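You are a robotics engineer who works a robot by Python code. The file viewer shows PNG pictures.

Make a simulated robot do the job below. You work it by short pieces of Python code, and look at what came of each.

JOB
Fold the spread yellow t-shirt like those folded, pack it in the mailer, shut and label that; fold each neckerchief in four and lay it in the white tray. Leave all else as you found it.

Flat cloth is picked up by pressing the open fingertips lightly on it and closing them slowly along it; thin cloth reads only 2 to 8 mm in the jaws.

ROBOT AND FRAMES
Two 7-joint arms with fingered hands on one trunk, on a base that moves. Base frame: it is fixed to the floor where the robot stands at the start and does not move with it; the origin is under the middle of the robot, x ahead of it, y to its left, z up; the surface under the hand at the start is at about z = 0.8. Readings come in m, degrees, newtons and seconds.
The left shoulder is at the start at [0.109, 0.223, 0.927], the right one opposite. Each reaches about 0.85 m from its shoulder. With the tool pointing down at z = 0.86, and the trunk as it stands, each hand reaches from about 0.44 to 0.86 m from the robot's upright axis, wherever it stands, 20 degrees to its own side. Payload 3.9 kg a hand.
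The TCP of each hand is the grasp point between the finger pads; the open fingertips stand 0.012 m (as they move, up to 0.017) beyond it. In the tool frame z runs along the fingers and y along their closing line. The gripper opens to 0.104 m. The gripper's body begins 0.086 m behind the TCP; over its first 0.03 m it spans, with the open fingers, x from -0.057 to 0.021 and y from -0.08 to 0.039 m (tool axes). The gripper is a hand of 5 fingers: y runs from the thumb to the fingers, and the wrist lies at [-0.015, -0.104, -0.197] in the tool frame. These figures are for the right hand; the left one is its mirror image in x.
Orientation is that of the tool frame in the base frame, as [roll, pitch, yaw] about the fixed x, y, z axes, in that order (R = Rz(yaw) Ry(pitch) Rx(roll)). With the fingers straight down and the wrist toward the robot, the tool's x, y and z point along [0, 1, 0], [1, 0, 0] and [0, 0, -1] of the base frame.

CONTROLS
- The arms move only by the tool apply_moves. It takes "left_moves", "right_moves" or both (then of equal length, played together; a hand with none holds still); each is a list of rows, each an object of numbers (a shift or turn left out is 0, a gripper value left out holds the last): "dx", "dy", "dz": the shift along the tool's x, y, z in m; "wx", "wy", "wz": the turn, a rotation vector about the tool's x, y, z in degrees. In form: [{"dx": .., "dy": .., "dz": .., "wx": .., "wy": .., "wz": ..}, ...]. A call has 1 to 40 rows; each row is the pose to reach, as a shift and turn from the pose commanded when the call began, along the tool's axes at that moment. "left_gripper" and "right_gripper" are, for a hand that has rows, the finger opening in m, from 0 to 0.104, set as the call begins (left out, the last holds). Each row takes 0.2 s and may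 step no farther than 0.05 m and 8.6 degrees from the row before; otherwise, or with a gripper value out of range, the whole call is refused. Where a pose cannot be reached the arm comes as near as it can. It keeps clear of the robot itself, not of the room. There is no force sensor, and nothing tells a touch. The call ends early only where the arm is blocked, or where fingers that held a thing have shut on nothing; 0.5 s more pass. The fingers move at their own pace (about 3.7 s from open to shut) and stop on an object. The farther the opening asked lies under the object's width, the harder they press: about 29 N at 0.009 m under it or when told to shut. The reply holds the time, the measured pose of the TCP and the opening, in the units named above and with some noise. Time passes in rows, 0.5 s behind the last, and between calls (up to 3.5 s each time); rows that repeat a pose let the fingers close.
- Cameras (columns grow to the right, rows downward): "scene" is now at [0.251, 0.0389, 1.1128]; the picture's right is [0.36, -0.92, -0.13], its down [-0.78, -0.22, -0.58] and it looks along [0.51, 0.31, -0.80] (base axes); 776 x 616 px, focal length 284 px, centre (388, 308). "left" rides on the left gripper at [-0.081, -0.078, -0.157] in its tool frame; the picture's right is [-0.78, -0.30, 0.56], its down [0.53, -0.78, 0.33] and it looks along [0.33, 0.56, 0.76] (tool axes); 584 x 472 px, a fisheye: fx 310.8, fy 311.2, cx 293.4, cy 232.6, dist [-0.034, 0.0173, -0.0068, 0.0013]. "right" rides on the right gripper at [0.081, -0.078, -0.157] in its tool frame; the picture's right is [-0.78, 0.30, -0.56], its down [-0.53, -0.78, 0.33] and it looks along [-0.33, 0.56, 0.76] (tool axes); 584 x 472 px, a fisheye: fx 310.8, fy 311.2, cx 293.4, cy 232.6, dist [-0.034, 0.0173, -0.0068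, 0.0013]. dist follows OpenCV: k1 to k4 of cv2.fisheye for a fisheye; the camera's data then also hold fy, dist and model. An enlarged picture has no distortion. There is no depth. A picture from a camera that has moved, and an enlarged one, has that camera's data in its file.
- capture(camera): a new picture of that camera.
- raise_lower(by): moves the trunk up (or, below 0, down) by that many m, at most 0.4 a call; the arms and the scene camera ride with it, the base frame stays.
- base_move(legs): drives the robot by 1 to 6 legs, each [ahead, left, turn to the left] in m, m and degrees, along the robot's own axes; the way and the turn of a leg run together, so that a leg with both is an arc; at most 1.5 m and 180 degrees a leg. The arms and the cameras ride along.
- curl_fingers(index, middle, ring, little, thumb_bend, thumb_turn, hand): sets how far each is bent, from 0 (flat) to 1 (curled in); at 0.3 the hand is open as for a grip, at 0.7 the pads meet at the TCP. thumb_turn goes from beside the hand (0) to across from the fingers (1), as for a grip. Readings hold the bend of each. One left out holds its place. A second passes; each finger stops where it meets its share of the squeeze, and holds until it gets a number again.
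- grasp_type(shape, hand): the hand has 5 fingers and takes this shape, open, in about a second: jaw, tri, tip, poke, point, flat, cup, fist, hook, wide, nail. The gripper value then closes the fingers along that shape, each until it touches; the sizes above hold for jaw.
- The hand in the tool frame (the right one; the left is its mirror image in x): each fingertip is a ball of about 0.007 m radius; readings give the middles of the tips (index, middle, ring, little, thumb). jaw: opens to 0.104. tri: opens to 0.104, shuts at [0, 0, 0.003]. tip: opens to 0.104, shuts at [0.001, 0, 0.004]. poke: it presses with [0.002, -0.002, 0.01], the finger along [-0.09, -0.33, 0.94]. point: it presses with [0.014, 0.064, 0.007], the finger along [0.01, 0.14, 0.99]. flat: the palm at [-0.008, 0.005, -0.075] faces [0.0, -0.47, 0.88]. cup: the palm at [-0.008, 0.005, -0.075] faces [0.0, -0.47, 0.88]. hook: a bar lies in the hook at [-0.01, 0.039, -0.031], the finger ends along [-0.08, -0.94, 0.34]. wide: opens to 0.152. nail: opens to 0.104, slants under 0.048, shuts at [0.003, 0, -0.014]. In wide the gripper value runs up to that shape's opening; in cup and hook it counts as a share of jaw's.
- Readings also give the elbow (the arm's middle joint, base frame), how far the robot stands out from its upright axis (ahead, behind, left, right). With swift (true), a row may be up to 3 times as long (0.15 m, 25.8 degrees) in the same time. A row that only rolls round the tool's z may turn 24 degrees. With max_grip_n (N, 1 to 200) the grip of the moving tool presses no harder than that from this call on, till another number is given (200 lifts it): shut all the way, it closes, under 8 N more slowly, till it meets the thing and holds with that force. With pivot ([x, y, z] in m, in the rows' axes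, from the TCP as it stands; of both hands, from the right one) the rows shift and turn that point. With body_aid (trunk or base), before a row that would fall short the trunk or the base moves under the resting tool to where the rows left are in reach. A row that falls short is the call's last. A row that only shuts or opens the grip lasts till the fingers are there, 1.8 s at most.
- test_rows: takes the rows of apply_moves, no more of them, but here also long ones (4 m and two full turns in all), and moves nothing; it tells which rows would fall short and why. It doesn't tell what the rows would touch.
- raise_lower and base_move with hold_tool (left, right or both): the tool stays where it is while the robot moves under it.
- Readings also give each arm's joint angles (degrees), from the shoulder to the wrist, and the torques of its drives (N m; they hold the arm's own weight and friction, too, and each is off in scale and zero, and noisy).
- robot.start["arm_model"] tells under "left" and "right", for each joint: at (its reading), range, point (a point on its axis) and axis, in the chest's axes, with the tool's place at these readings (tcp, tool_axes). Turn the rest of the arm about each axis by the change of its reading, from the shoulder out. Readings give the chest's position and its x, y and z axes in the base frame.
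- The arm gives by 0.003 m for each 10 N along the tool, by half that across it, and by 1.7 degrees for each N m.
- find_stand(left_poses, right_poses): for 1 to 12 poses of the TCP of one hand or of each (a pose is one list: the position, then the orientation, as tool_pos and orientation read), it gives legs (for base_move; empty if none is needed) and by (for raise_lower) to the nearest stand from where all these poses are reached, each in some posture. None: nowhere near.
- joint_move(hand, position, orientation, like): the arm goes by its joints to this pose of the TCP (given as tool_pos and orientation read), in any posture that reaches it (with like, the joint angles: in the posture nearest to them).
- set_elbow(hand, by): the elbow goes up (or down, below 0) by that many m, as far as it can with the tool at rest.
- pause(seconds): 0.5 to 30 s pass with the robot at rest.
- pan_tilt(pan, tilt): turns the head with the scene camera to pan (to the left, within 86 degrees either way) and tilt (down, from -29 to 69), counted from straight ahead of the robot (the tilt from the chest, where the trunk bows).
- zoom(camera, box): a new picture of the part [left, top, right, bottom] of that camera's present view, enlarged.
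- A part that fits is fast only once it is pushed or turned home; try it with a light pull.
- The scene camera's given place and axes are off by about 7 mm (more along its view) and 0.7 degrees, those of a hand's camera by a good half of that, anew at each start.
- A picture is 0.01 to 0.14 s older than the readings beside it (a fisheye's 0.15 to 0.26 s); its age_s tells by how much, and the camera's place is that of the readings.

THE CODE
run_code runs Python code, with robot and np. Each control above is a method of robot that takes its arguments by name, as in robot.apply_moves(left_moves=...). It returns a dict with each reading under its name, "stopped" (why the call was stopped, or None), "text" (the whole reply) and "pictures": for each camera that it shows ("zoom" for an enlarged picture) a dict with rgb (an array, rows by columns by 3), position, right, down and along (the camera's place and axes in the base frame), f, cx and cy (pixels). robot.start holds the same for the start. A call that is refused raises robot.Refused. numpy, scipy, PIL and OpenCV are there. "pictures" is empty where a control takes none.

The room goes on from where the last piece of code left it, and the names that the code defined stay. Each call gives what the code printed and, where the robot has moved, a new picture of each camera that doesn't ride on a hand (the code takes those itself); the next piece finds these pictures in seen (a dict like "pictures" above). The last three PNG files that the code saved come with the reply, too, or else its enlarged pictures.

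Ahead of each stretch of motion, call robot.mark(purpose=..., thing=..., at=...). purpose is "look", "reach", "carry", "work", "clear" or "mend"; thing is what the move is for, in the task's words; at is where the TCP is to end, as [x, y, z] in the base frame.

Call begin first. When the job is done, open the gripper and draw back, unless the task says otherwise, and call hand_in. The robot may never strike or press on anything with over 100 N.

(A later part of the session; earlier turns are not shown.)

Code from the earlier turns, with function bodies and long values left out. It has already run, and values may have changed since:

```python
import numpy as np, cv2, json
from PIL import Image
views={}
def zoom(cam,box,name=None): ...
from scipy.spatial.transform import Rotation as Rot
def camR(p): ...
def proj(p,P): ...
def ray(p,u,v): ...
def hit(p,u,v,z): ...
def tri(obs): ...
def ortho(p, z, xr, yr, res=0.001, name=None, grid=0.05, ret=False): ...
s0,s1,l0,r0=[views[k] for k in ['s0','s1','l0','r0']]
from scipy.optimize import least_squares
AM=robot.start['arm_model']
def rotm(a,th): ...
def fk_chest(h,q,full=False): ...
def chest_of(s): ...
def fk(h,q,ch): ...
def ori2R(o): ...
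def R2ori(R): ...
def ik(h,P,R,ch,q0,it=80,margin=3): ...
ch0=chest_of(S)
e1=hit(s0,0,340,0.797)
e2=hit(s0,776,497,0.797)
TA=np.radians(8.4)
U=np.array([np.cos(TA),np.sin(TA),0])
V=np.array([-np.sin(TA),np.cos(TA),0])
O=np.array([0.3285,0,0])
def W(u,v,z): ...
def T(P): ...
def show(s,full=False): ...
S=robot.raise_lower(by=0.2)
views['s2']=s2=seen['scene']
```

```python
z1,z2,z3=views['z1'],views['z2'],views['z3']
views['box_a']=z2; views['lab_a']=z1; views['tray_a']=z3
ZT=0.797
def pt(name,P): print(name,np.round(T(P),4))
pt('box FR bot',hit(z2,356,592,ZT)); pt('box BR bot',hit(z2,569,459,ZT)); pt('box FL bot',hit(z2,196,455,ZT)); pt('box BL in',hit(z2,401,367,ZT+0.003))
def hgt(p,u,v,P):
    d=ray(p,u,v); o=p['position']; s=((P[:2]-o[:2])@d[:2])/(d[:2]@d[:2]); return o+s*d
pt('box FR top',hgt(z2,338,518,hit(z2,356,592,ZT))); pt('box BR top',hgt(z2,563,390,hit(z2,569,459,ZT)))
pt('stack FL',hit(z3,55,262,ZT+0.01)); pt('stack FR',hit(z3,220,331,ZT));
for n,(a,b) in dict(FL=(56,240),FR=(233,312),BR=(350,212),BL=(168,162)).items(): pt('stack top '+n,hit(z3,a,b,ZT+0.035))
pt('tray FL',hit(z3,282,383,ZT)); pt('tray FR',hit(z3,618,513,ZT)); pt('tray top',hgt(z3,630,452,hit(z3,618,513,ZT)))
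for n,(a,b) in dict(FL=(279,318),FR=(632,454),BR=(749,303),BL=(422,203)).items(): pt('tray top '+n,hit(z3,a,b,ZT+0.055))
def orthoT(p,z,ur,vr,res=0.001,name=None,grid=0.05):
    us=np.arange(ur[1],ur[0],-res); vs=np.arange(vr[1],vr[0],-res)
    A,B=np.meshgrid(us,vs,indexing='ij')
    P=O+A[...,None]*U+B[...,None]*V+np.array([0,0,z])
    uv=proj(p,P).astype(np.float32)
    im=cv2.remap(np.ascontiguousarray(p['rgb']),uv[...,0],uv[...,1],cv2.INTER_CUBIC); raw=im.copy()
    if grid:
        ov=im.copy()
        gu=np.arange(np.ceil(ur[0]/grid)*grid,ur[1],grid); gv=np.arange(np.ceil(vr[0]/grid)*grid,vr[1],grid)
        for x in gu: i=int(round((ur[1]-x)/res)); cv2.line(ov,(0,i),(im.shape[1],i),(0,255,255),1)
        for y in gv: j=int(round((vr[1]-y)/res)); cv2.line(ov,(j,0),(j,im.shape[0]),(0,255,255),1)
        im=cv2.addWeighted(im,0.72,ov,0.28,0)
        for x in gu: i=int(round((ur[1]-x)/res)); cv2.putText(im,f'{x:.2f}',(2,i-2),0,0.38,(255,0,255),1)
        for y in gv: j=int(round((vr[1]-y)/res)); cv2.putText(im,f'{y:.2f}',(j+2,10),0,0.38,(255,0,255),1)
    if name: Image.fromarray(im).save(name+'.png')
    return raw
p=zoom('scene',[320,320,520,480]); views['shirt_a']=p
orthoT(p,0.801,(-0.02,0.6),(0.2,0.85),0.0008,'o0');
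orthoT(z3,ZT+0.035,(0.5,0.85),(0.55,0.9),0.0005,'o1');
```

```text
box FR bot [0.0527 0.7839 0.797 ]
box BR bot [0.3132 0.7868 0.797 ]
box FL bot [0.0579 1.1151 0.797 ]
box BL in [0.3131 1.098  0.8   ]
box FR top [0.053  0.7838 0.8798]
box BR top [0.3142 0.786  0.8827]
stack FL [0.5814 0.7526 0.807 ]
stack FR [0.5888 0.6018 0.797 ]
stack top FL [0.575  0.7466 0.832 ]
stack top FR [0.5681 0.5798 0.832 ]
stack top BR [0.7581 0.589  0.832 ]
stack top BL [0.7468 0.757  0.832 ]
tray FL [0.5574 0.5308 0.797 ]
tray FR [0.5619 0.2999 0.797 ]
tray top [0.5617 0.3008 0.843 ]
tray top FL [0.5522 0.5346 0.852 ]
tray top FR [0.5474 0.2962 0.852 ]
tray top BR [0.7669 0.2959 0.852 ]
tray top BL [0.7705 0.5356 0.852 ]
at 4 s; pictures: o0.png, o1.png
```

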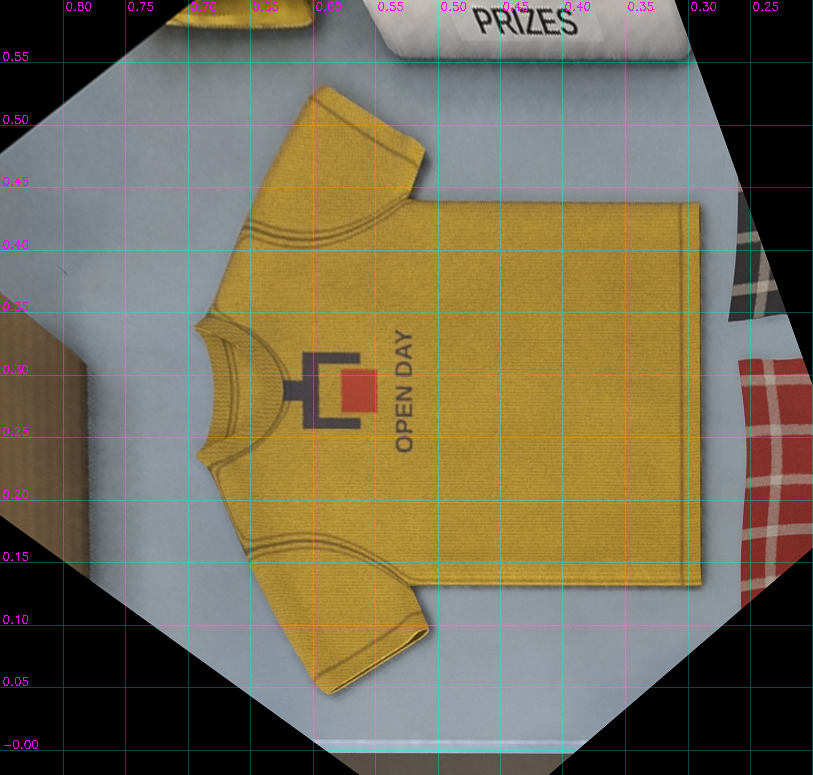

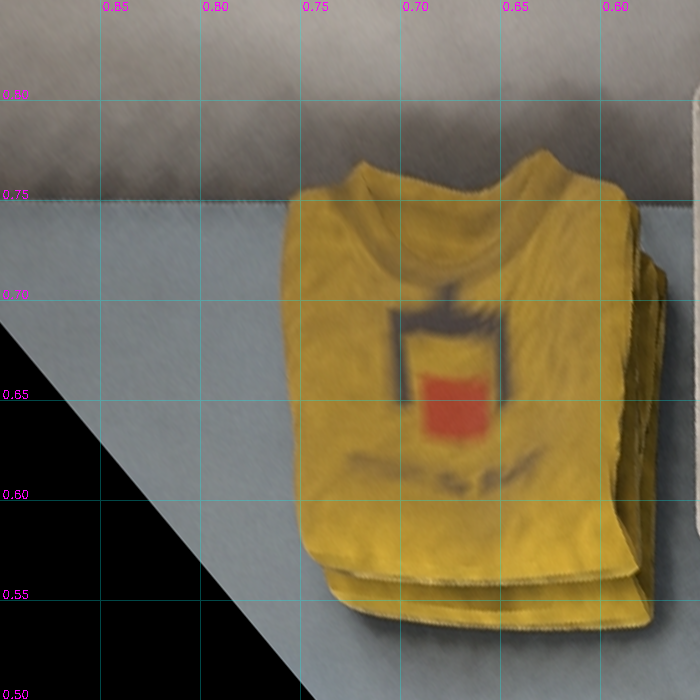

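```python
ZV=np.array([0,0,1.0])
def Rt(yaw=0,pitch=0,roll=0):
    # tool orientation in table terms: yaw about vertical (0 = fingers away from the robot, + to the left),
    # pitch: fingertips swing forward (about tool x), roll: about tool y
    R0=np.array([V,U,-ZV]).T
    return rotm(ZV,np.radians(yaw))@R0@rotm([1,0,0],-np.radians(pitch))@rotm([0,1,0],np.radians(roll))
print(Rt(0,20)[:,2])
def chest_at(u,v,yaw,S):
    bx,by,bh=S['robot x, y, heading']; c,Rc=chest_of(S)
    Rb=rotm(ZV,np.radians(bh)); cl=Rb.T@(c-np.array([bx,by,0])); Rl=Rb.T@Rc
    Rn=rotm(ZV,TA+np.radians(yaw)); return W(u,v,0)+Rn@cl,Rn@Rl
def margin(h,q):
    lo,hi=np.array(AM[h]['range']).T; return np.min(np.minimum(q-lo,hi-q))
def elbow(h,q,ch): return ch[0]+ch[1]@fk_chest(h,q,True)[2][3]
rng=np.random.default_rng(0)
def sols(h,P,R,ch,n=25):
    lo,hi=np.array(AM[h]['range']).T; out=[]
    for i in range(n):
        q,e=ik(h,P,R,ch,rng.uniform(lo,hi))
        if e<1e-3: out.append(q)
    return sorted(out,key=lambda q:-margin(h,q))
ch=chest_at(-0.35,0.48,0,S)
for h,v in [('right',0.305),('left',0.66)]:
  for u,z in [(0.2,0.81),(0.05,1.14),(0.36,0.81),(0.05,0.81)]:
    ss=sols(h,W(u,v,z),Rt(),ch); print(h,u,z,len(ss))
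    for q in ss[:3]: print('   ',np.round(q),round(margin(h,q)),np.round(T(elbow(h,q,ch)),2))
# lid points
for n,a,b in [('flapR top',(588,203),None)]: pass
zb=views['box_a']
lid_a=dict(fr_top=(588,203),fr_low=(595,312),cr_R=(526,151),cr_L=(353,104),tuckL=(346,33),tuckR=(510,62),fl_top=(322,121))
lid_b=dict(fr_top=(292,131),fr_low=(315,200),cr_R=(265,124),cr_L=(217,139),tuckL=(199,103),tuckR=(242,81),fl_top=(214,151))
lid_b=dict(fr_top=(288,133),fr_low=(315,202),cr_R=(264,124),cr_L=(217,139),tuckL=(199,103),tuckR=(241,81),fl_top=(214,152))
for k in lid_a:
    X,res=tri([(zb,*lid_a[k]),(s1,*lid_b[k])]); print(k,np.round(T(X),3),res)
```

```text
[ 0.33835107  0.04996334 -0.93969262]
right 0.2 0.81 10
    [ 56.  38. -65.  96.  32. -70.  55.] 45 [-0.11  0.07  1.  ]
    [ 43.  30. -44.  96.  24. -77.  42.] 38 [-0.13  0.1   0.94]
    [  92.   38. -117.   96.   45.  -50.   83.] 30 [-0.06  0.07  1.15]
right 0.05 1.14 8
    [ 143.   50. -110.  124.   92.  -77.   72.] 20 [-0.18  0.02  1.32]
    [ 145.   50. -112.  124.   92.  -76.   72.] 20 [-0.19  0.02  1.33]
    [ 157.   45. -126.  124.  -83.   66. -109.] 13 [-0.21  0.03  1.37]
right 0.36 0.81 13
    [  85.   15. -111.   40.   79.  -38.   39.] 36 [-0.01  0.19  1.11]
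    [ 61.   4. -22.  40.  13. -59.  13.] 27 [-0.04  0.24  1.  ]
    [ 59.   0. -10.  40.   4. -60.   7.] 23 [-0.05  0.26  0.99]
right 0.05 0.81 11
    [  6.   7. -12. 127.  -1. -93.  13.] 17 [-0.29  0.22  0.83]
    [  9.  18. -19. 127.   5. -93.  25.] 17 [-0.28  0.16  0.85]
    [ 32.  46. -52. 128.  19. -85.  61.] 16 [-0.2   0.03  0.95]
left 0.2 0.81 11
    [ 48.  36. -54.  96.  29. -73.  48.] 42 [-0.12  0.88  0.97]
    [ 42.  31. -42.  96.  24. -77.  41.] 38 [-0.14  0.86  0.94]
    [ 40.  29. -40.  96.  23. -78.  39.] 37 [-0.14  0.85  0.93]
left 0.05 1.14 16
    [ -38.  128.   71.  124.  -89.   78. -109.] 19 [-0.18  0.95  1.32]
    [ -47.  127.   82.  125.  -92.   85. -109.] 19 [-0.16  0.95  1.29]
    [-34. 129.  66. 124.  92. -76.  71.] 18 [-0.19  0.95  1.33]
left 0.36 0.81 15
    [ 76.  17. -82.  41.  57. -47.  34.] 39 [-0.02  0.78  1.07]
    [  82.   17.  -99.   41. -110.   42. -142.] 30 [-0.02  0.78  1.09]
    [  77.   17.  -86.   41. -120.   46. -145.] 27 [-0.02  0.78  1.07]
left 0.05 0.81 6
    [  4.  -5.  -3. 128.  -6. -92.  -1.] 16 [-0.3   0.67  0.83]
    [ 13.  29. -25. 128.  11. -91.  36.] 16 [-0.26  0.85  0.87]
    [  8.  17. -16. 128.   5. -93.  23.] 16 [-0.28  0.79  0.84]
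fr_top [0.304 0.715 1.102] [0.0016 0.0016]
fr_low [0.356 0.791 0.941] [0.0155 0.0155]
cr_R [0.312 0.804 1.13 ] [0.0031 0.0031]
cr_L [0.31  1.091 1.133] [0.0032 0.0032]
tuckL [0.3   1.057 1.214] [0.0006 0.0006]
tuckR [0.308 0.809 1.211] [0.0033 0.0033]
fl_top [0.306 1.16  1.104] [0.0023 0.0023]
at 4 s; pictures: none, as the robot has not moved
```

```python
CMD={}
def sync(s,hs=('left','right')):
    for h in hs: CMD[h]=(np.array(s[h+'_tool_pos'],float),ori2R(s[h+'_orientation']))
def leg_to(S,u,v,yaw):
    bx,by,bh=S['robot x, y, heading']; P=W(u,v,0); d=rotm(ZV,-np.radians(bh))@(P-np.array([bx,by,0]))
    th=TA+np.radians(yaw)-np.radians(bh)
    if abs(th)<1e-4: return [float(d[0]),float(d[1]),0.0]
    M=np.array([[np.sin(th),-(1-np.cos(th))],[1-np.cos(th),np.sin(th)]])/th
    a=np.linalg.solve(M,d[:2]); return [float(a[0]),float(a[1]),float(np.degrees(th))]
def base_uv(S):
    bx,by,bh=S['robot x, y, heading']; t=T([bx,by,0]); return np.round([t[0],t[1],bh-np.degrees(TA)],4)
ch=chest_of(S)
Rr=np.array([[0,1,0],[1,0,0],[0,0,-1]],float)@rotm([1,0,0],-np.radians(15))
for h,y in [('left',0.17),('right',-0.17)]:
    P=np.array([0.53,y,1.0]); q,e=ik(h,P,Rr,ch,[55,35,-55,100,30,-65,50]); print(h,np.round(q),e)
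```

```text
left [ 62.  42. -51. 119.  31. -89.  56.] 2.375720770836568e-05
right [ 62.  42. -51. 119.  31. -89.  56.] 2.301483955177068e-05
at 4 s; pictures: none, as the robot has not moved
```

```python
for h,y in [('right',-0.17),('left',0.17)]:
    P=np.array([0.53,y,1.0]); q,e=ik(h,P,Rr,ch,[55,35,-55,100,30,-65,50])
    robot.mark(purpose="reach", thing="spread yellow t-shirt", at=P.tolist())
    S=robot.joint_move(hand=h,position=P.tolist(),orientation=R2ori(Rr).tolist(),like=q.tolist()); show(S)
```

```text
t 9.6 stopped None []
left uvz [-0.0162  0.5908  1.1143] ori [179.8, -0.2, 89.9] gap 0.1035 q [82.1, 124.9, -57.3, 105.3, 112.4, -74.9, -15.2]
right uvz [ 0.1743 -0.1972  1.0002] ori [164.8, 0.0, 89.9] gap 0.1038 q [60.5, 40.8, -48.5, 119.0, 30.0, -89.7, 54.5]
base [0.0029, 0.0015, 0.2] chest [-0.0157, 0.0015, 1.1584] [0.9987, -0.0001, -0.0511] travel [-0.273, 0.118] head [50.4, 25.9]
t 13.5 stopped None []
left uvz [0.2244 0.1392 0.9997] ori [164.9, 0.0, 90.0] gap 0.1038 q [64.0, 43.0, -53.2, 119.3, 31.9, -87.9, 57.6]
right uvz [ 0.1763 -0.1987  0.9992] ori [164.9, 0.0, 89.9] gap 0.1038 q [60.5, 40.7, -48.5, 118.9, 30.0, -89.6, 54.4]
base [0.0029, 0.0015, 0.2] chest [-0.0135, 0.0001, 1.1589] [0.9986, 0.0, -0.0527] travel [-0.273, 0.118] head [50.4, 25.9]
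at 14 s; pictures: scene
```

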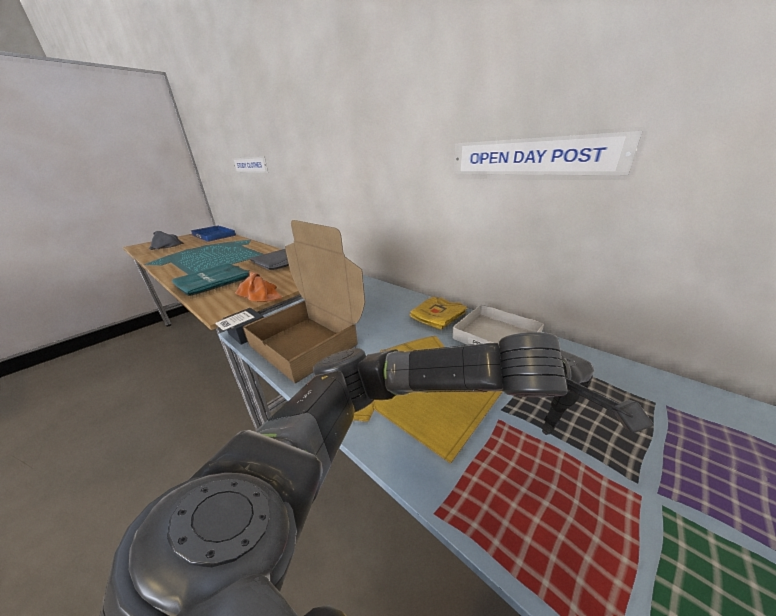

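```python
STATE={}
def cap(cam,name,save=False):
    r=robot.capture(camera=cam); p=r['pictures'][cam]; views[name]=p; STATE[name]={k:v for k,v in r.items() if k!='pictures'}
    if save: Image.fromarray(p['rgb']).save(name+'.png')
    return p
cap('left','l1',True); cap('right','r1',True); cap('scene','s3')
views['box_b']=zoom('scene',[210,210,400,390])
leg=leg_to(S,-0.345,0.475,0); print(leg)
robot.mark(purpose="reach", thing="spread yellow t-shirt", at=W(0.185,0.645,1.0).tolist())
S=robot.base_move(legs=[leg]); show(S); print(base_uv(S))
S=robot.pan_tilt(pan=0,tilt=45); show(S)
```

```text
[-0.053553037198505814, 0.4235703002433558, 8.200000000000001]
t 16.8 stopped None []
left uvz [0.1854 0.6438 0.9998] ori [164.9, 0.1, 97.9] gap 0.1038 q [64.0, 43.0, -53.2, 119.3, 31.9, -87.9, 57.6]
right uvz [0.1841 0.3028 0.9993] ori [164.9, 0.0, 97.8] gap 0.1038 q [60.5, 40.7, -48.5, 118.9, 30.0, -89.6, 54.4]
base [-0.085, 0.4208, 8.0] chest [-0.0973, 0.4206, 1.1588] [0.9891, 0.1372, -0.0527] travel [-0.274, 0.118] head [50.4, 25.9]
[-0.3476  0.4767 -0.4   ]
t 18.3 stopped None []
left uvz [0.1856 0.6432 0.9999] ori [164.9, 0.0, 97.8] gap 0.1038 q [64.0, 43.0, -53.2, 119.3, 31.9, -87.9, 57.6]
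right uvz [0.1842 0.302  0.9992] ori [164.9, 0.0, 97.8] gap 0.1038 q [60.5, 40.7, -48.5, 118.9, 30.0, -89.6, 54.4]
base [-0.085, 0.4208, 8.0] chest [-0.0971, 0.42, 1.1588] [0.9891, 0.1372, -0.0527] travel [-0.274, 0.118] head [0.2, 45.0]
at 18 s; pictures: scene, l1.png, r1.png
```

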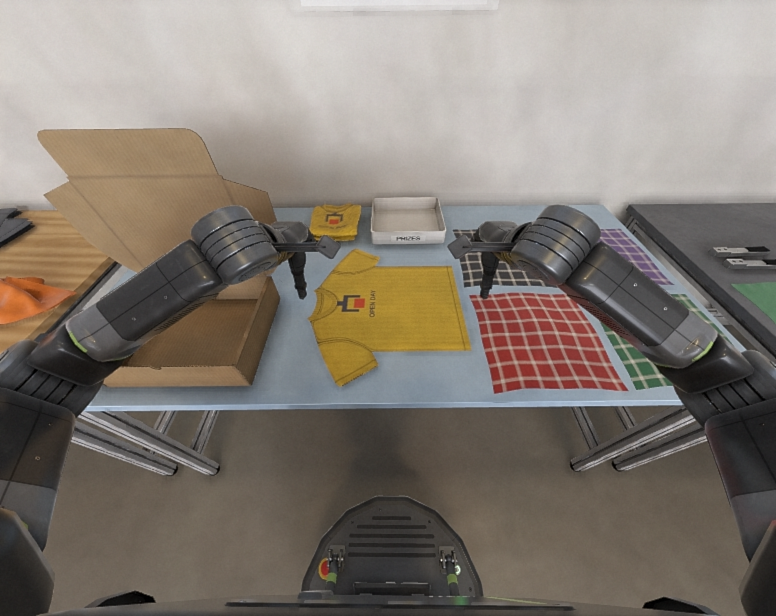

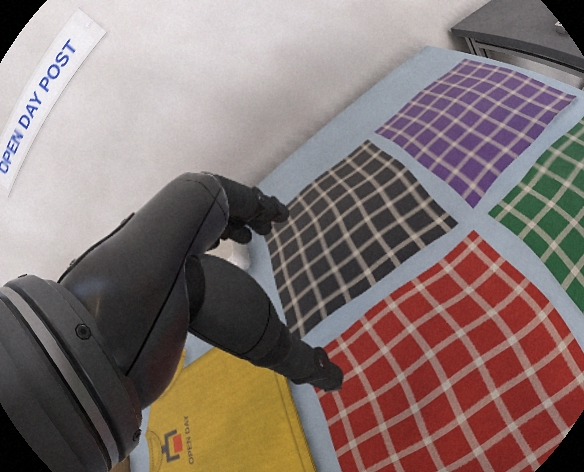

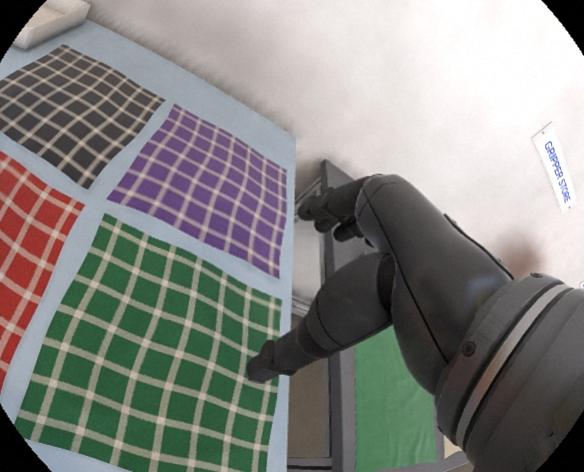

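```python
cap('scene','s4'); cap('left','l2',True); cap('right','r2',True)
views['s4z']=zoom('scene',[290,200,690,420])
def patch(p,u,v,z,half=0.03,res=0.001):
    return orthoT(p,z,(u-half,u+half),(v-half,v+half),res,None,0)
orthoT(views['s4z'],0.798,(-0.02,0.8),(-0.4,0.8),0.00125,'o0',0.1);
```

```text
at 18 s; pictures: l2.png, r2.png, o0.png
```

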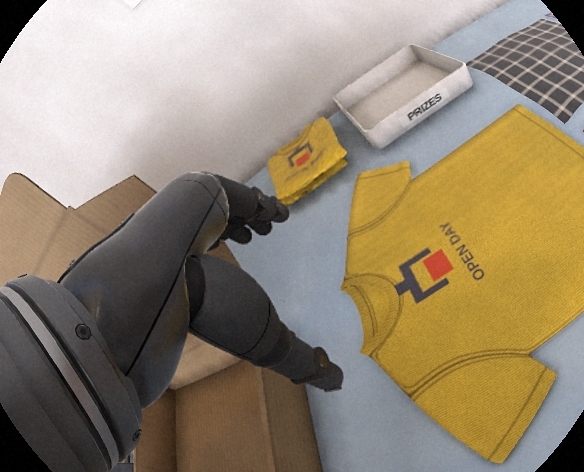

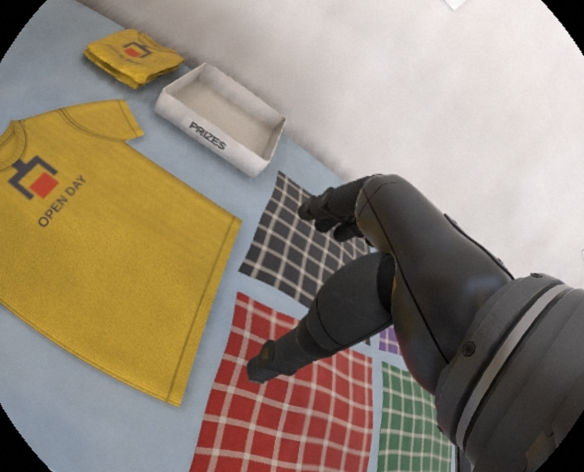

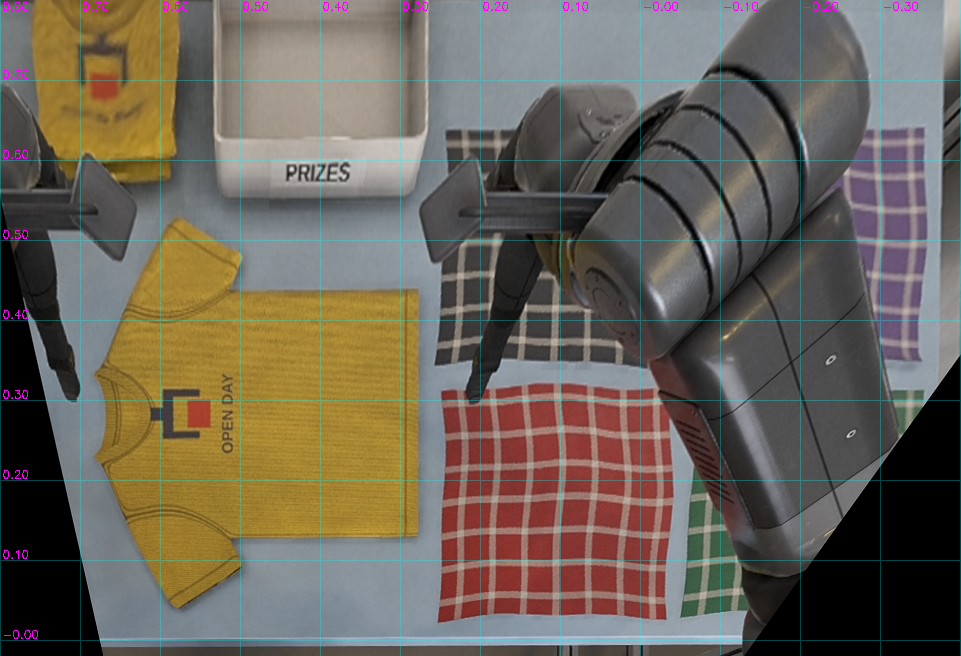

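```python
names=['s0','s1','s2','s4z','l0','l1','l2','r0','r1','r2']
ur=(-0.02,0.70); vr=(-0.42,0.76); res=0.001
OR={n:cv2.cvtColor(orthoT(views[n],0.799,ur,vr,res,None,0),cv2.COLOR_RGB2GRAY).astype(np.float32) for n in names}
OR={n:cv2.GaussianBlur(o,(0,0),1.5) for n,o in OR.items()}
pts=[(u,v,0) for u in [0.05,0.11,0.17,0.23,0.29,0.37,0.43,0.49,0.55,0.61] for v in [0.23,0.17,0.11,0.05,0.0,-0.08,-0.14,-0.2,-0.26,-0.32]]
pts+=[(0.285,0.60,1),(0.285,0.55,1),(0.31,0.53,1),(0.26,0.53,1),(0.135,0.29,1),(0.436,0.29,1),(0.05,0.585,1),(0.53,0.585,1),(0.42,0.65,1),(0.155,0.65,1),(0.44,0.52,1),(0.13,0.52,1),(0.335,0.685,1),(0.235,0.685,1)]
def ij(u,v): return int(round((ur[1]-u)/res)),int(round((vr[1]-v)/res))
H=24; SR=15; OBS=[]; PT=[]
for (u,v,kind) in pts:
    i,j=ij(u,v); best=None
    for ref in (['r0','r1','l1','s0'] if kind==0 else ['s2','l2','s4z']):
        tp=OR[ref][i-H:i+H,j-H:j+H]
        if tp.min()<5 or tp.std()<6: continue
        ob=[]
        for n in names:
            w=OR[n][i-H-SR:i+H+SR,j-H-SR:j+H+SR]
            if w.shape!=(2*(H+SR),2*(H+SR)): continue
            c=cv2.matchTemplate(w,tp,cv2.TM_CCOEFF_NORMED); a,b=np.unravel_index(c.argmax(),c.shape)
            if c[a,b]<0.86 or a in(0,2*SR) or b in(0,2*SR): continue
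            da=0.5*(c[a-1,b]-c[a+1,b])/(c[a-1,b]-2*c[a,b]+c[a+1,b]); db=0.5*(c[a,b-1]-c[a,b+1])/(c[a,b-1]-2*c[a,b]+c[a,b+1])
            ob.append((n,W(u-(a+da-SR)*res,v-(b+db-SR)*res,0.799)))
        if best is None or len(ob)>len(best): best=ob
    if best and len(best)>=3:
        PT.append((u,v,kind))
        for n,P in best: OBS.append((len(PT)-1,n,P))
print(len(PT),len(OBS),{n:sum(o[1]==n for o in OBS) for n in names})
camid={'s':0,'l':1,'r':2}
pi=np.array([o[0] for o in OBS]); kinds=np.array([p[2] for p in PT])[pi]
Cs=np.array([views[o[1]]['position'] for o in OBS],float); Rs=np.array([camR(views[o[1]]) for o in OBS])
Dc=np.einsum('nij,nj->ni',Rs,np.array([o[2] for o in OBS])-Cs); ci=np.array([camid[o[1][0]] for o in OBS]); vi=np.array([names.index(o[1]) for o in OBS])
st2=np.array([o[1] in('s4z','l2','r2') for o in OBS])
def resid(x):
    cam=x[:18].reshape(3,6); z=x[18]+kinds*x[19]; b=x[20:23]; pv=x[23:].reshape(-1,6)
    d=Rot.from_rotvec(cam[ci,3:]+pv[vi,3:]).apply(Dc); d=np.einsum('nji,nj->ni',Rs,d); o=Cs+np.einsum('nji,nj->ni',Rs,cam[ci,:3]+pv[vi,:3])
    P=o+d*((z-o[:,2])/d[:,2])[:,None]; P=P[:,:2].copy()
    rel=P-np.array([-0.085,0.42]); P[st2]+=b[:2]+b[2]*np.stack([-rel[st2,1],rel[st2,0]],1)
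    M=np.stack([np.bincount(pi,P[:,k])/np.bincount(pi) for k in (0,1)],1)
    pri=np.r_[cam[0,:3]/0.005,cam[0,3:]/0.008,cam[1:,:3].ravel()/0.003,cam[1:,3:].ravel()/0.005,(x[19]-0.004)/0.003,b/np.array([0.002,0.002,0.003]),(pv[:,:3]/0.0005).ravel(),(pv[:,3:]/0.0012).ravel()]
    return np.r_[((P-M[pi])/0.0007).ravel(),pri]
x0=np.zeros(23+6*len(names)); x0[18]=0.799; x0[19]=0.004
sol=least_squares(resid,x0,loss='soft_l1',x_scale=0.001); x=sol.x
print(np.round(x[:18].reshape(3,6),4),x[18:23]); rr=resid(x)[:2*len(OBS)]; print('rms mm',0.7*np.sqrt(np.mean(rr**2)),0.7*np.median(np.abs(rr)))
cov=np.linalg.inv(sol.jac.T@sol.jac); print(np.round(np.sqrt(np.diag(cov))[:23],4))
CAL=x[:18].reshape(3,6).copy()
```

```text
102 508 {'s0': 71, 's1': 45, 's2': 65, 's4z': 42, 'l0': 14, 'l1': 70, 'l2': 25, 'r0': 70, 'r1': 66, 'r2': 40}
[[-0.0025 -0.0016 -0.0021 -0.0125 -0.0096 -0.0001]
 [ 0.0011  0.002   0.0014  0.0014  0.0045 -0.0018]
 [-0.0013  0.0015 -0.008  -0.0075 -0.001  -0.0041]] [ 7.99936247e-01  3.49660399e-03 -2.08352003e-04 -3.40270710e-04
  2.27284797e-04]
rms mm 0.3001893005970468 0.10097277068697728
[0.0011 0.0013 0.0012 0.0009 0.0013 0.0012 0.001  0.0015 0.0012 0.0013
 0.0013 0.0013 0.0016 0.0011 0.0011 0.0013 0.0013 0.0013 0.0015 0.0004
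 0.0007 0.0008 0.0009]
at 18 s; pictures: none, as the robot has not moved
```

```python
def fix(p,cam):
    if p.get('fixed'): return p
    c=CAL[camid[cam[0]]]; R=camR(p); q=dict(p); q['position']=np.asarray(p['position'])+R.T@c[:3]
    Rn=(R.T@Rot.from_rotvec(c[3:]).as_matrix()).T; q['right'],q['down'],q['along']=Rn; q['fixed']=True; return q
for n in list(views):
    views[n]=fix(views[n],n if n in('l0','l1','l2','r0','r1','r2') else 'scene')
def cap(cam,name=None,save=False):
    r=robot.capture(camera=cam); p=fix(r['pictures'][cam],cam)
    if name: views[name]=p; STATE[name]={k:v for k,v in r.items() if k!='pictures'}
    if save: Image.fromarray(p['rgb']).save(name+'.png')
    return p
def zoom(cam,box,name=None):
    p=fix(robot.zoom(camera=cam,box=[int(b) for b in box])['pictures']['zoom'],cam)
    if name: Image.fromarray(p['rgb']).save(name+'.png'); views[name]=p
    return p
def zoomat(cam,P,half,name=None):
    p=cap(cam); c=proj(p,P); h,w=p['rgb'].shape[:2]; hv=half*(0.794 if cam=='scene' else 1)
    return zoom(cam,[max(0,c[0]-half),max(0,c[1]-hv),min(w,c[0]+half),min(h,c[1]+hv)],name)
def top(ur,vr,z=0.803,name='o0',res=0.0008,cam='scene',grid=0.05):
    p=cap(cam); h,w=p['rgb'].shape[:2]
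    c=proj(p,np.array([W(u,v,z) for u in ur for v in vr])); lo=np.maximum(c.min(0)-3,0); hi=np.minimum(c.max(0)+3,[w,h])
    pz=zoom(cam,[lo[0],lo[1],hi[0],hi[1]]); views[name+'_src']=pz
    return orthoT(pz,z,ur,vr,res,name,grid)
ZT=0.798
top((0,0.56),(0.22,0.76));
for k in lid_a:
    X,res=tri([(views['box_a'],*lid_a[k]),(views['s1'],*lid_b[k])]); print(k,np.round(T(X),3),res)
print(T(tri([(views['box_a'],588,203),(views['s1'],288,133),(views['s4'],268,191),(views['l2'],134,175)])[0]))
# ---- motion helpers
from scipy.spatial.transform import Slerp
from scipy.interpolate import CubicSpline, PchipInterpolator
def mkrows(h,poses):
    p0,R0=CMD[h]; rows=[]
    for P,R in poses:
        d=R0.T@(P-p0); w=Rot.from_matrix(R0.T@R).as_rotvec(degrees=True)
        rows.append(dict(dx=float(d[0]),dy=float(d[1]),dz=float(d[2]),wx=float(w[0]),wy=float(w[1]),wz=float(w[2])))
    return rows
def path(wps,step=0.035,astep=7.0,ease=True,n=None):
    # wps: dict hand -> list of (P,R), same length; starts at CMD. smooth, shared timing
    L={h:[CMD[h]]+list(w) for h,w in wps.items()}; K=len(next(iter(L.values())))
    seg=np.array([max(max(np.linalg.norm(w[i+1][0]-w[i][0])/step,Rot.from_matrix(w[i][1].T@w[i+1][1]).magnitude()*57.3/astep) for w in L.values()) for i in range(K-1)])
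    t=np.r_[0,np.cumsum(np.maximum(seg,0.3))]
    N=n or max(1,int(np.ceil(t[-1]))+(1 if ease and t[-1]>1.5 else 0))
    while True:
        w=np.ones(N)
        if ease and N>=3: w[0]=0.55; w[-1]=0.45
        s=np.cumsum(w)/w.sum()*t[-1]; s[-1]=t[-1]; out={}; ok=True
        for h,wp in L.items():
            Pq=np.array([T(a[0]) for a in wp]); f=PchipInterpolator(t,Pq) if K>2 else (lambda s:Pq[0]+np.outer(s/t[-1],Pq[1]-Pq[0]))
            Rr=Slerp(t,Rot.from_matrix([a[1] for a in wp]))(s).as_matrix()
            out[h]=[(W(*a),b) for a,b in zip(f(s),Rr)]
            al=[wp[0]]+out[h]
            for a,b in zip(al[:-1],al[1:]):
                if np.linalg.norm(a[0]-b[0])>0.048 or Rot.from_matrix(a[1].T@b[1]).magnitude()*57.3>8.3: ok=False
        if ok: return out
        N+=1
def simik(ps,S):
    ch=chest_of(S)
    for h,pp in ps.items():
        q=np.array(S[h+'_joint angles']); worst=999; we=0; qs=[]
        for P,R in pp:
            q,e=ik(h,P,R,ch,q); worst=min(worst,margin(h,q)); we=max(we,e); qs.append(q)
        print(h,'n',len(pp),'margin',round(worst),'err',round(we,4),'end q',np.round(q),'elbow',np.round(T(elbow(h,q,ch)),2))
def test(ps):
    r=robot.test_rows(**{h+'_moves':mkrows(h,pp) for h,pp in ps.items()}); print(r['text'][:900])
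def play(ps,grip=None,quiet=False,**kw):
    global S
    n=len(next(iter(ps.values())))
    for k in range(0,n,40):
        a={h+'_moves':mkrows(h,pp[k:k+40]) for h,pp in ps.items()}
        if grip and k==0:
            for h,g in grip.items(): a[h+'_gripper']=float(g)
        S=robot.apply_moves(**a,**kw)
        bad=S['stopped'] or 'short' in S['text']
        for h,pp in ps.items(): CMD[h]=pp[k:k+40][-1]
        if bad:
            print('!!',S['stopped'],S['text'][-400:]); sync(S,list(ps)); break
    if not quiet:
        for h in ps: print(h,'uvz',np.round(T(S[h+'_tool_pos']),4),'err mm',np.round(1000*(T(S[h+'_tool_pos'])-T(CMD[h][0])),1),'gap',S[h+'_finger_gap'],'q',np.round(S[h+'_joint angles']))
    return S
def go(wps,grip=None,step=0.035,astep=7.0,n=None,**kw):
    return play(path(wps,step,astep,n=n),grip,**kw)
sync(S)
ps=path({'left':[(W(0.30,0.62,0.88),Rt(8,5,0)),(W(0.368,0.635,0.81),Rt(8,0,0)),(W(0.37,0.62,1.16),Rt(0,35)),(W(0.08,0.635,0.82),Rt(0,25))],
 'right':[(W(0.30,0.30,0.88),Rt(0,5,0)),(W(0.368,0.305,0.81),Rt()),(W(0.37,0.29,1.16),Rt(0,35)),(W(0.08,0.305,0.82),Rt(0,25))]},step=0.045)
simik(ps,S); test(ps)
```

```text
fr_top [0.289 0.713 1.099] [0.0004 0.0004]
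fr_low [0.338 0.788 0.94 ] [0.0133 0.0133]
cr_R [0.296 0.801 1.127] [0.0011 0.0011]
cr_L [0.29  1.083 1.128] [0.0009 0.0009]
tuckL [0.283 1.05  1.209] [0.0015 0.0015]
tuckR [0.294 0.806 1.206] [0.0013 0.0013]
fl_top [0.286 1.15  1.1  ] [0.0001 0.0001]
[0.29071638 0.71478882 1.09943186]
left n 44 margin 13 err 0.0003 end q [ 34.  50. -71. 130. -17. -76.  82.] elbow [-0.2   0.94  0.97]
right n 44 margin 13 err 0.0003 end q [ 27.  50. -63. 130. -16. -72.  77.] elbow [-0.22  0.01  0.95]
Traceback (most recent call last):
  File "code17", line 87, in <module>
    simik(ps,S); test(ps)
                 ~~~~^^^^
  File "code17", line 66, in test
    r=robot.test_rows(**{h+'_moves':mkrows(h,pp) for h,pp in ps.items()}); print(r['text'][:900])
Refused: the rows must be a list of 1 to 40 entries
at 18 s; pictures: o0.png
```

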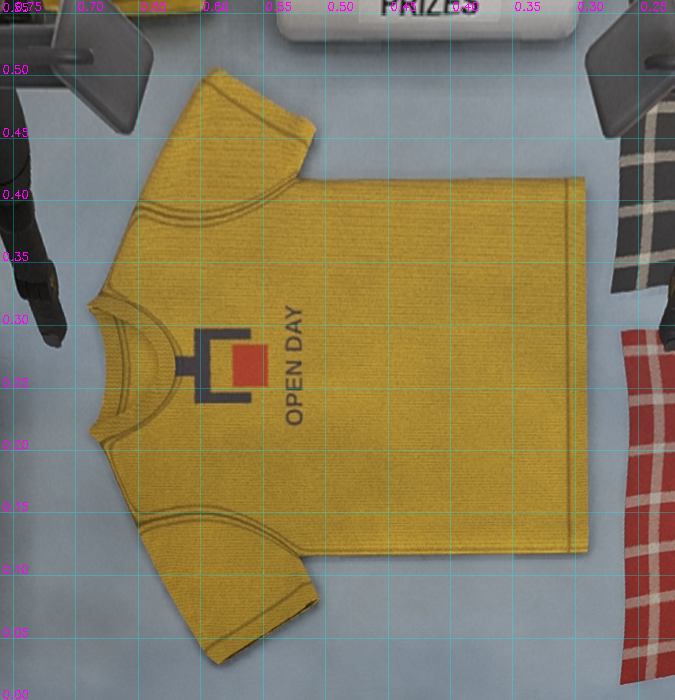

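```python
def test(ps):
    k=int(np.ceil(len(next(iter(ps.values())))/39))
    r=robot.test_rows(**{h+'_moves':mkrows(h,pp[::-1][::k][::-1]) for h,pp in ps.items()}); print(r['text'][:900])
test(ps)
RL=Rt(6,0,0); RR=Rt(0,0,0)
robot.mark(purpose="reach", thing="spread yellow t-shirt", at=W(0.349,0.643,0.812).tolist())
go({'left':[(W(0.27,0.625,0.90),Rt(6,6,0)),(W(0.349,0.643,0.828),RL)],'right':[(W(0.27,0.305,0.90),Rt(0,6,0)),(W(0.349,0.308,0.828),RR)]},grip={'left':0.06,'right':0.06})
show(S,True)
cap('left','l3',True); cap('right','r3',True);
```

```text
every row is in reach
left fingertips at the last pose, as now bent (base frame): [[0.369, 0.642, 0.842], [0.368, 0.659, 0.841], [0.365, 0.675, 0.845], [0.352, 0.689, 0.861], [0.263, 0.632, 0.793]]
right fingertips at the last pose, as now bent (base frame): [[0.414, 0.328, 0.842], [0.417, 0.311, 0.842], [0.418, 0.294, 0.846], [0.411, 0.278, 0.862], [0.309, 0.307, 0.794]]
left uvz [0.3482 0.6431 0.8282] err mm [-0.8  0.1  0.2] gap 0.0617 q [ 66.  18. -59.  55.  33. -63.  41.]
right uvz [0.3486 0.3083 0.8281] err mm [-0.4  0.3  0.1] gap 0.0592 q [ 65.  17. -54.  53.  35. -61.  30.]
t 20.4 stopped None []
left uvz [0.3482 0.6431 0.8282] ori [-180.0, -0.1, 104.4] gap 0.0617 q [66.4, 18.1, -58.8, 55.2, 33.4, -63.0, 41.2]
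   bend [0.47, 0.47, 0.47, 0.47, 0.46, 1.0] tips [[-0.0062, 0.0375, 0.0042], [0.0104, 0.0373, 0.0046], [0.027, 0.036, -0.0003], [0.0415, 0.0384, -0.0118], [0.0, -0.0382, 0.0024]] tq [17.75, 0.86, 4.42, 4.04, -0.48, 0.74, 0.09]
right uvz [0.3486 0.3083 0.8281] ori [-180.0, 0.0, 98.6] gap 0.0592 q [65.1, 16.7, -53.7, 53.4, 34.8, -60.7, 30.2]
   bend [0.47, 0.47, 0.47, 0.47, 0.48, 1.0] tips [[0.0057, 0.0374, 0.0042], [-0.0106, 0.0369, 0.0035], [-0.0274, 0.038, 0.0002], [-0.0419, 0.0394, -0.0122], [-0.0005, -0.0382, 0.0029]] tq [16.62, -0.9, 3.21, 4.37, -0.54, 0.73, 0.12]
base [-0.085, 0.4208, 8.0] chest [-0.0958, 0.4202, 1.1593] [0.9891, 0.1372, -0.0536] travel [-0.274, 0.118] head [0.1, 45.0]
at 20 s; pictures: scene, l3.png, r3.png
```

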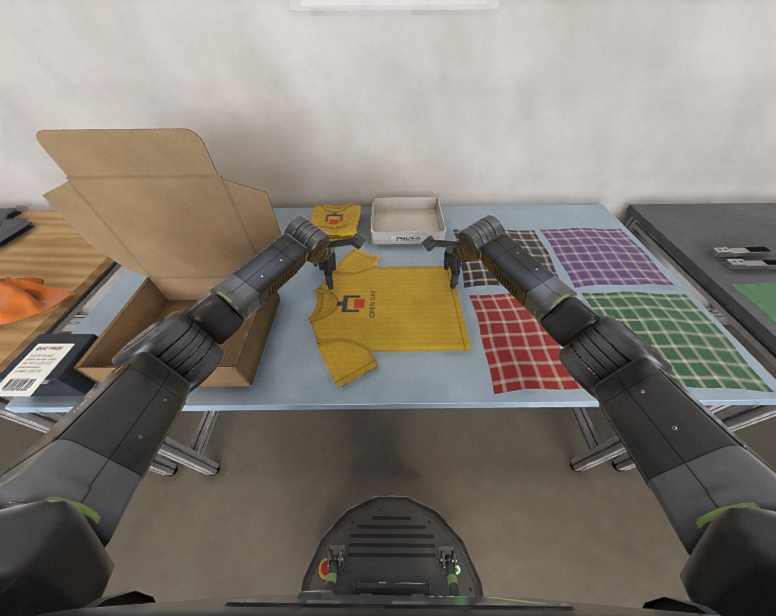

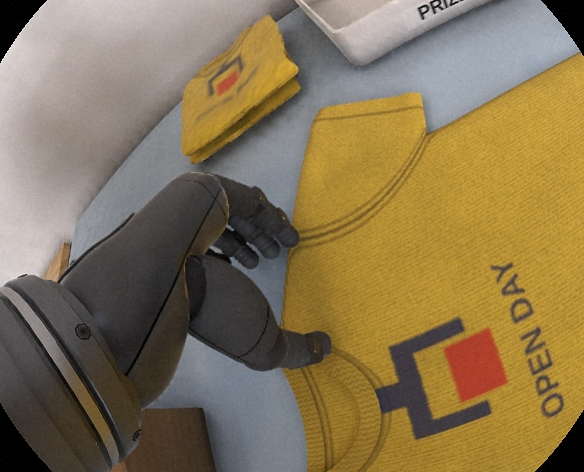

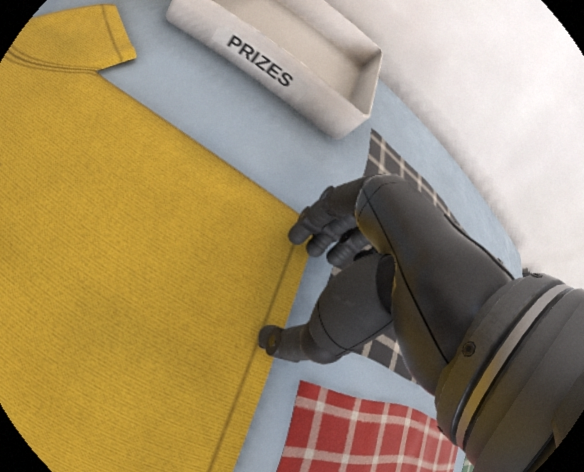

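```python
RL=Rt(6,1,0); RR=Rt(0,1,0)
def force(h,S0,S1):
    ch=chest_of(S1); p,R,pts,axs=fk_chest(h,S1[h+'_joint angles'],True)
    J=(ch[1]@np.cross(axs,p-pts).T); dt=np.array(S1[h+'_joint torques'])-np.array(S0[h+'_joint torques'])
    F=-np.linalg.lstsq(J.T,dt,rcond=None)[0]; return np.round([F@U,F@V,F[2]],1)
Sa=S
go({'left':[(W(0.349,0.643,0.8095),RL)],'right':[(W(0.349,0.308,0.8095),RR)]},step=0.008)
for h in ['left','right']: print(force(h,Sa,S))
show(S,True)
zoom('left',[200,180,400,380],'z1'); zoom('right',[190,180,390,380],'z2');
```

```text
left uvz [0.3494 0.6425 0.8131] err mm [ 0.4 -0.5  3.6] gap 0.0617 q [ 65.  17. -59.  53.  32. -60.  41.]
right uvz [0.3491 0.308  0.8129] err mm [0.1 0.  3.4] gap 0.0598 q [ 64.  16. -54.  52.  34. -58.  30.]
[-1.7  1.2  5.5]
[-1.1 -1.1  4.3]
t 21.8 stopped None []
left uvz [0.3494 0.6425 0.8131] ori [179.3, 0.0, 104.4] gap 0.0617 q [65.3, 17.2, -58.9, 53.2, 32.2, -60.2, 41.4]
   bend [0.47, 0.47, 0.47, 0.47, 0.46, 1.0] tips [[-0.0062, 0.0375, 0.0042], [0.0104, 0.0373, 0.0046], [0.027, 0.036, -0.0003], [0.0415, 0.0384, -0.0118], [0.0008, -0.0381, 0.0035]] tq [14.99, -0.19, 3.19, 2.6, -0.07, 0.24, -0.02]
right uvz [0.3491 0.308  0.8129] ori [179.1, 0.0, 98.5] gap 0.0598 q [63.8, 16.1, -53.9, 51.8, 33.6, -57.9, 30.4]
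   bend [0.47, 0.47, 0.47, 0.47, 0.48, 1.0] tips [[0.0057, 0.0374, 0.0042], [-0.0106, 0.0369, 0.0035], [-0.0274, 0.038, 0.0002], [-0.0419, 0.0394, -0.0122], [-0.0005, -0.0382, 0.0029]] tq [14.54, -1.76, 1.73, 3.15, -0.18, 0.28, -0.04]
base [-0.085, 0.4208, 8.0] chest [-0.0973, 0.42, 1.1595] [0.9892, 0.1372, -0.0521] travel [-0.274, 0.118] head [0.1, 45.0]
at 22 s; pictures: scene, z1.png, z2.png
```

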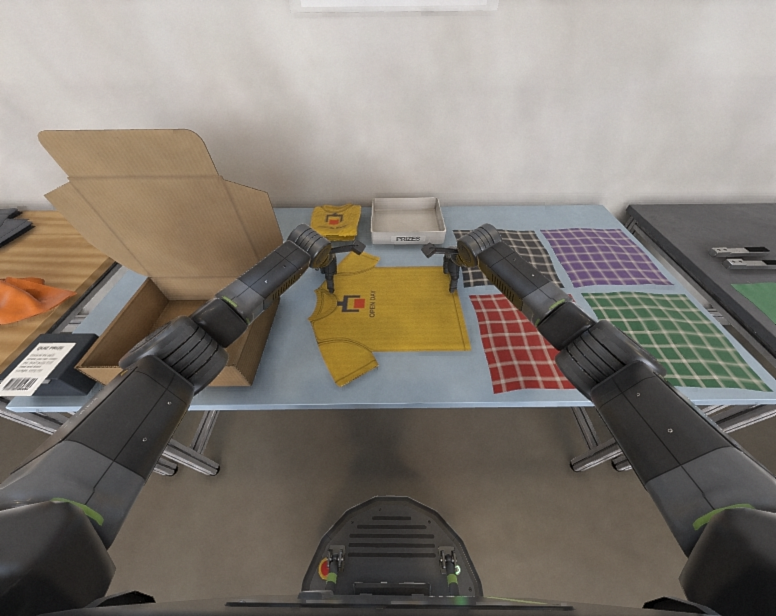

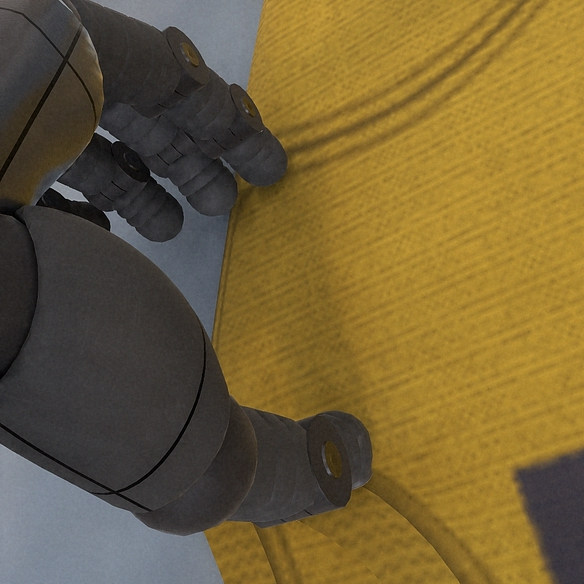

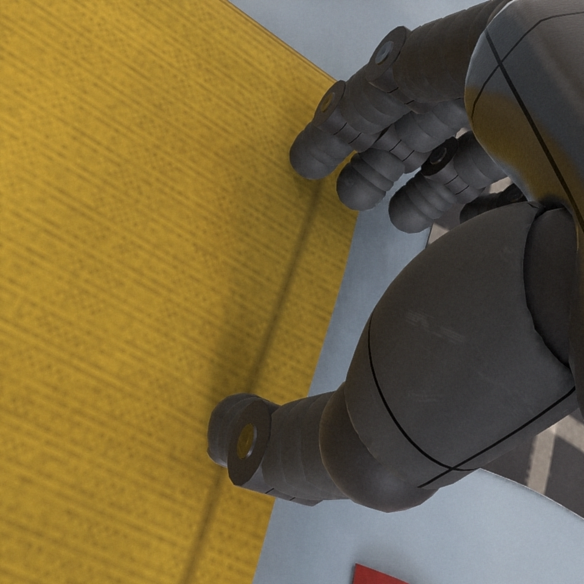

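```python
def hold(hs,n,grip=None,**kw): return play({h:[CMD[h]]*n for h in hs},grip,**kw)
hold(['left','right'],3,{'left':0.0,'right':0.0})
show(S,True)
zoom('left',[200,180,400,380],'z1'); zoom('right',[190,180,390,380],'z2');
top((0,0.56),(0.22,0.76));
```

```text
left uvz [0.3498 0.6414 0.8134] err mm [ 0.8 -1.6  3.9] gap 0.0 q [ 65.  17. -59.  54.  32. -60.  42.]
right uvz [0.3493 0.3093 0.8134] err mm [0.3 1.3 3.9] gap 0.0 q [ 64.  16. -54.  52.  34. -58.  30.]
t 25.5 stopped None []
left uvz [0.3498 0.6414 0.8134] ori [178.8, 0.2, 104.3] gap 0.0 q [65.1, 17.4, -58.9, 53.6, 31.8, -59.8, 41.8]
   bend [0.7, 0.71, 0.72, 0.72, 0.68, 1.0] tips [[-0.006, 0.0025, 0.0041], [0.0103, 0.0027, 0.0049], [0.0266, 0.0003, 0.0016], [0.0416, 0.002, -0.0121], [-0.0002, -0.0127, 0.0027]] tq [14.89, 1.34, 3.28, 2.62, -0.3, 0.28, 0.03]
right uvz [0.3493 0.3093 0.8134] ori [179.0, -0.1, 98.6] gap 0.0 q [63.8, 16.0, -53.9, 51.9, 33.5, -57.8, 30.5]
   bend [0.69, 0.71, 0.72, 0.72, 0.68, 1.0] tips [[0.0064, 0.0034, 0.005], [-0.0115, 0.0029, 0.0042], [-0.0274, -0.0013, 0.0009], [-0.0433, 0.0021, -0.0117], [0.0, -0.0119, 0.0029]] tq [13.53, -0.47, 1.85, 3.12, -0.39, 0.13, -0.01]
base [-0.085, 0.4208, 8.0] chest [-0.0975, 0.42, 1.1593] [0.9892, 0.1372, -0.0521] travel [-0.274, 0.118] head [0.1, 45.0]
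at 26 s; pictures: scene, z1.png, z2.png, o0.png
```

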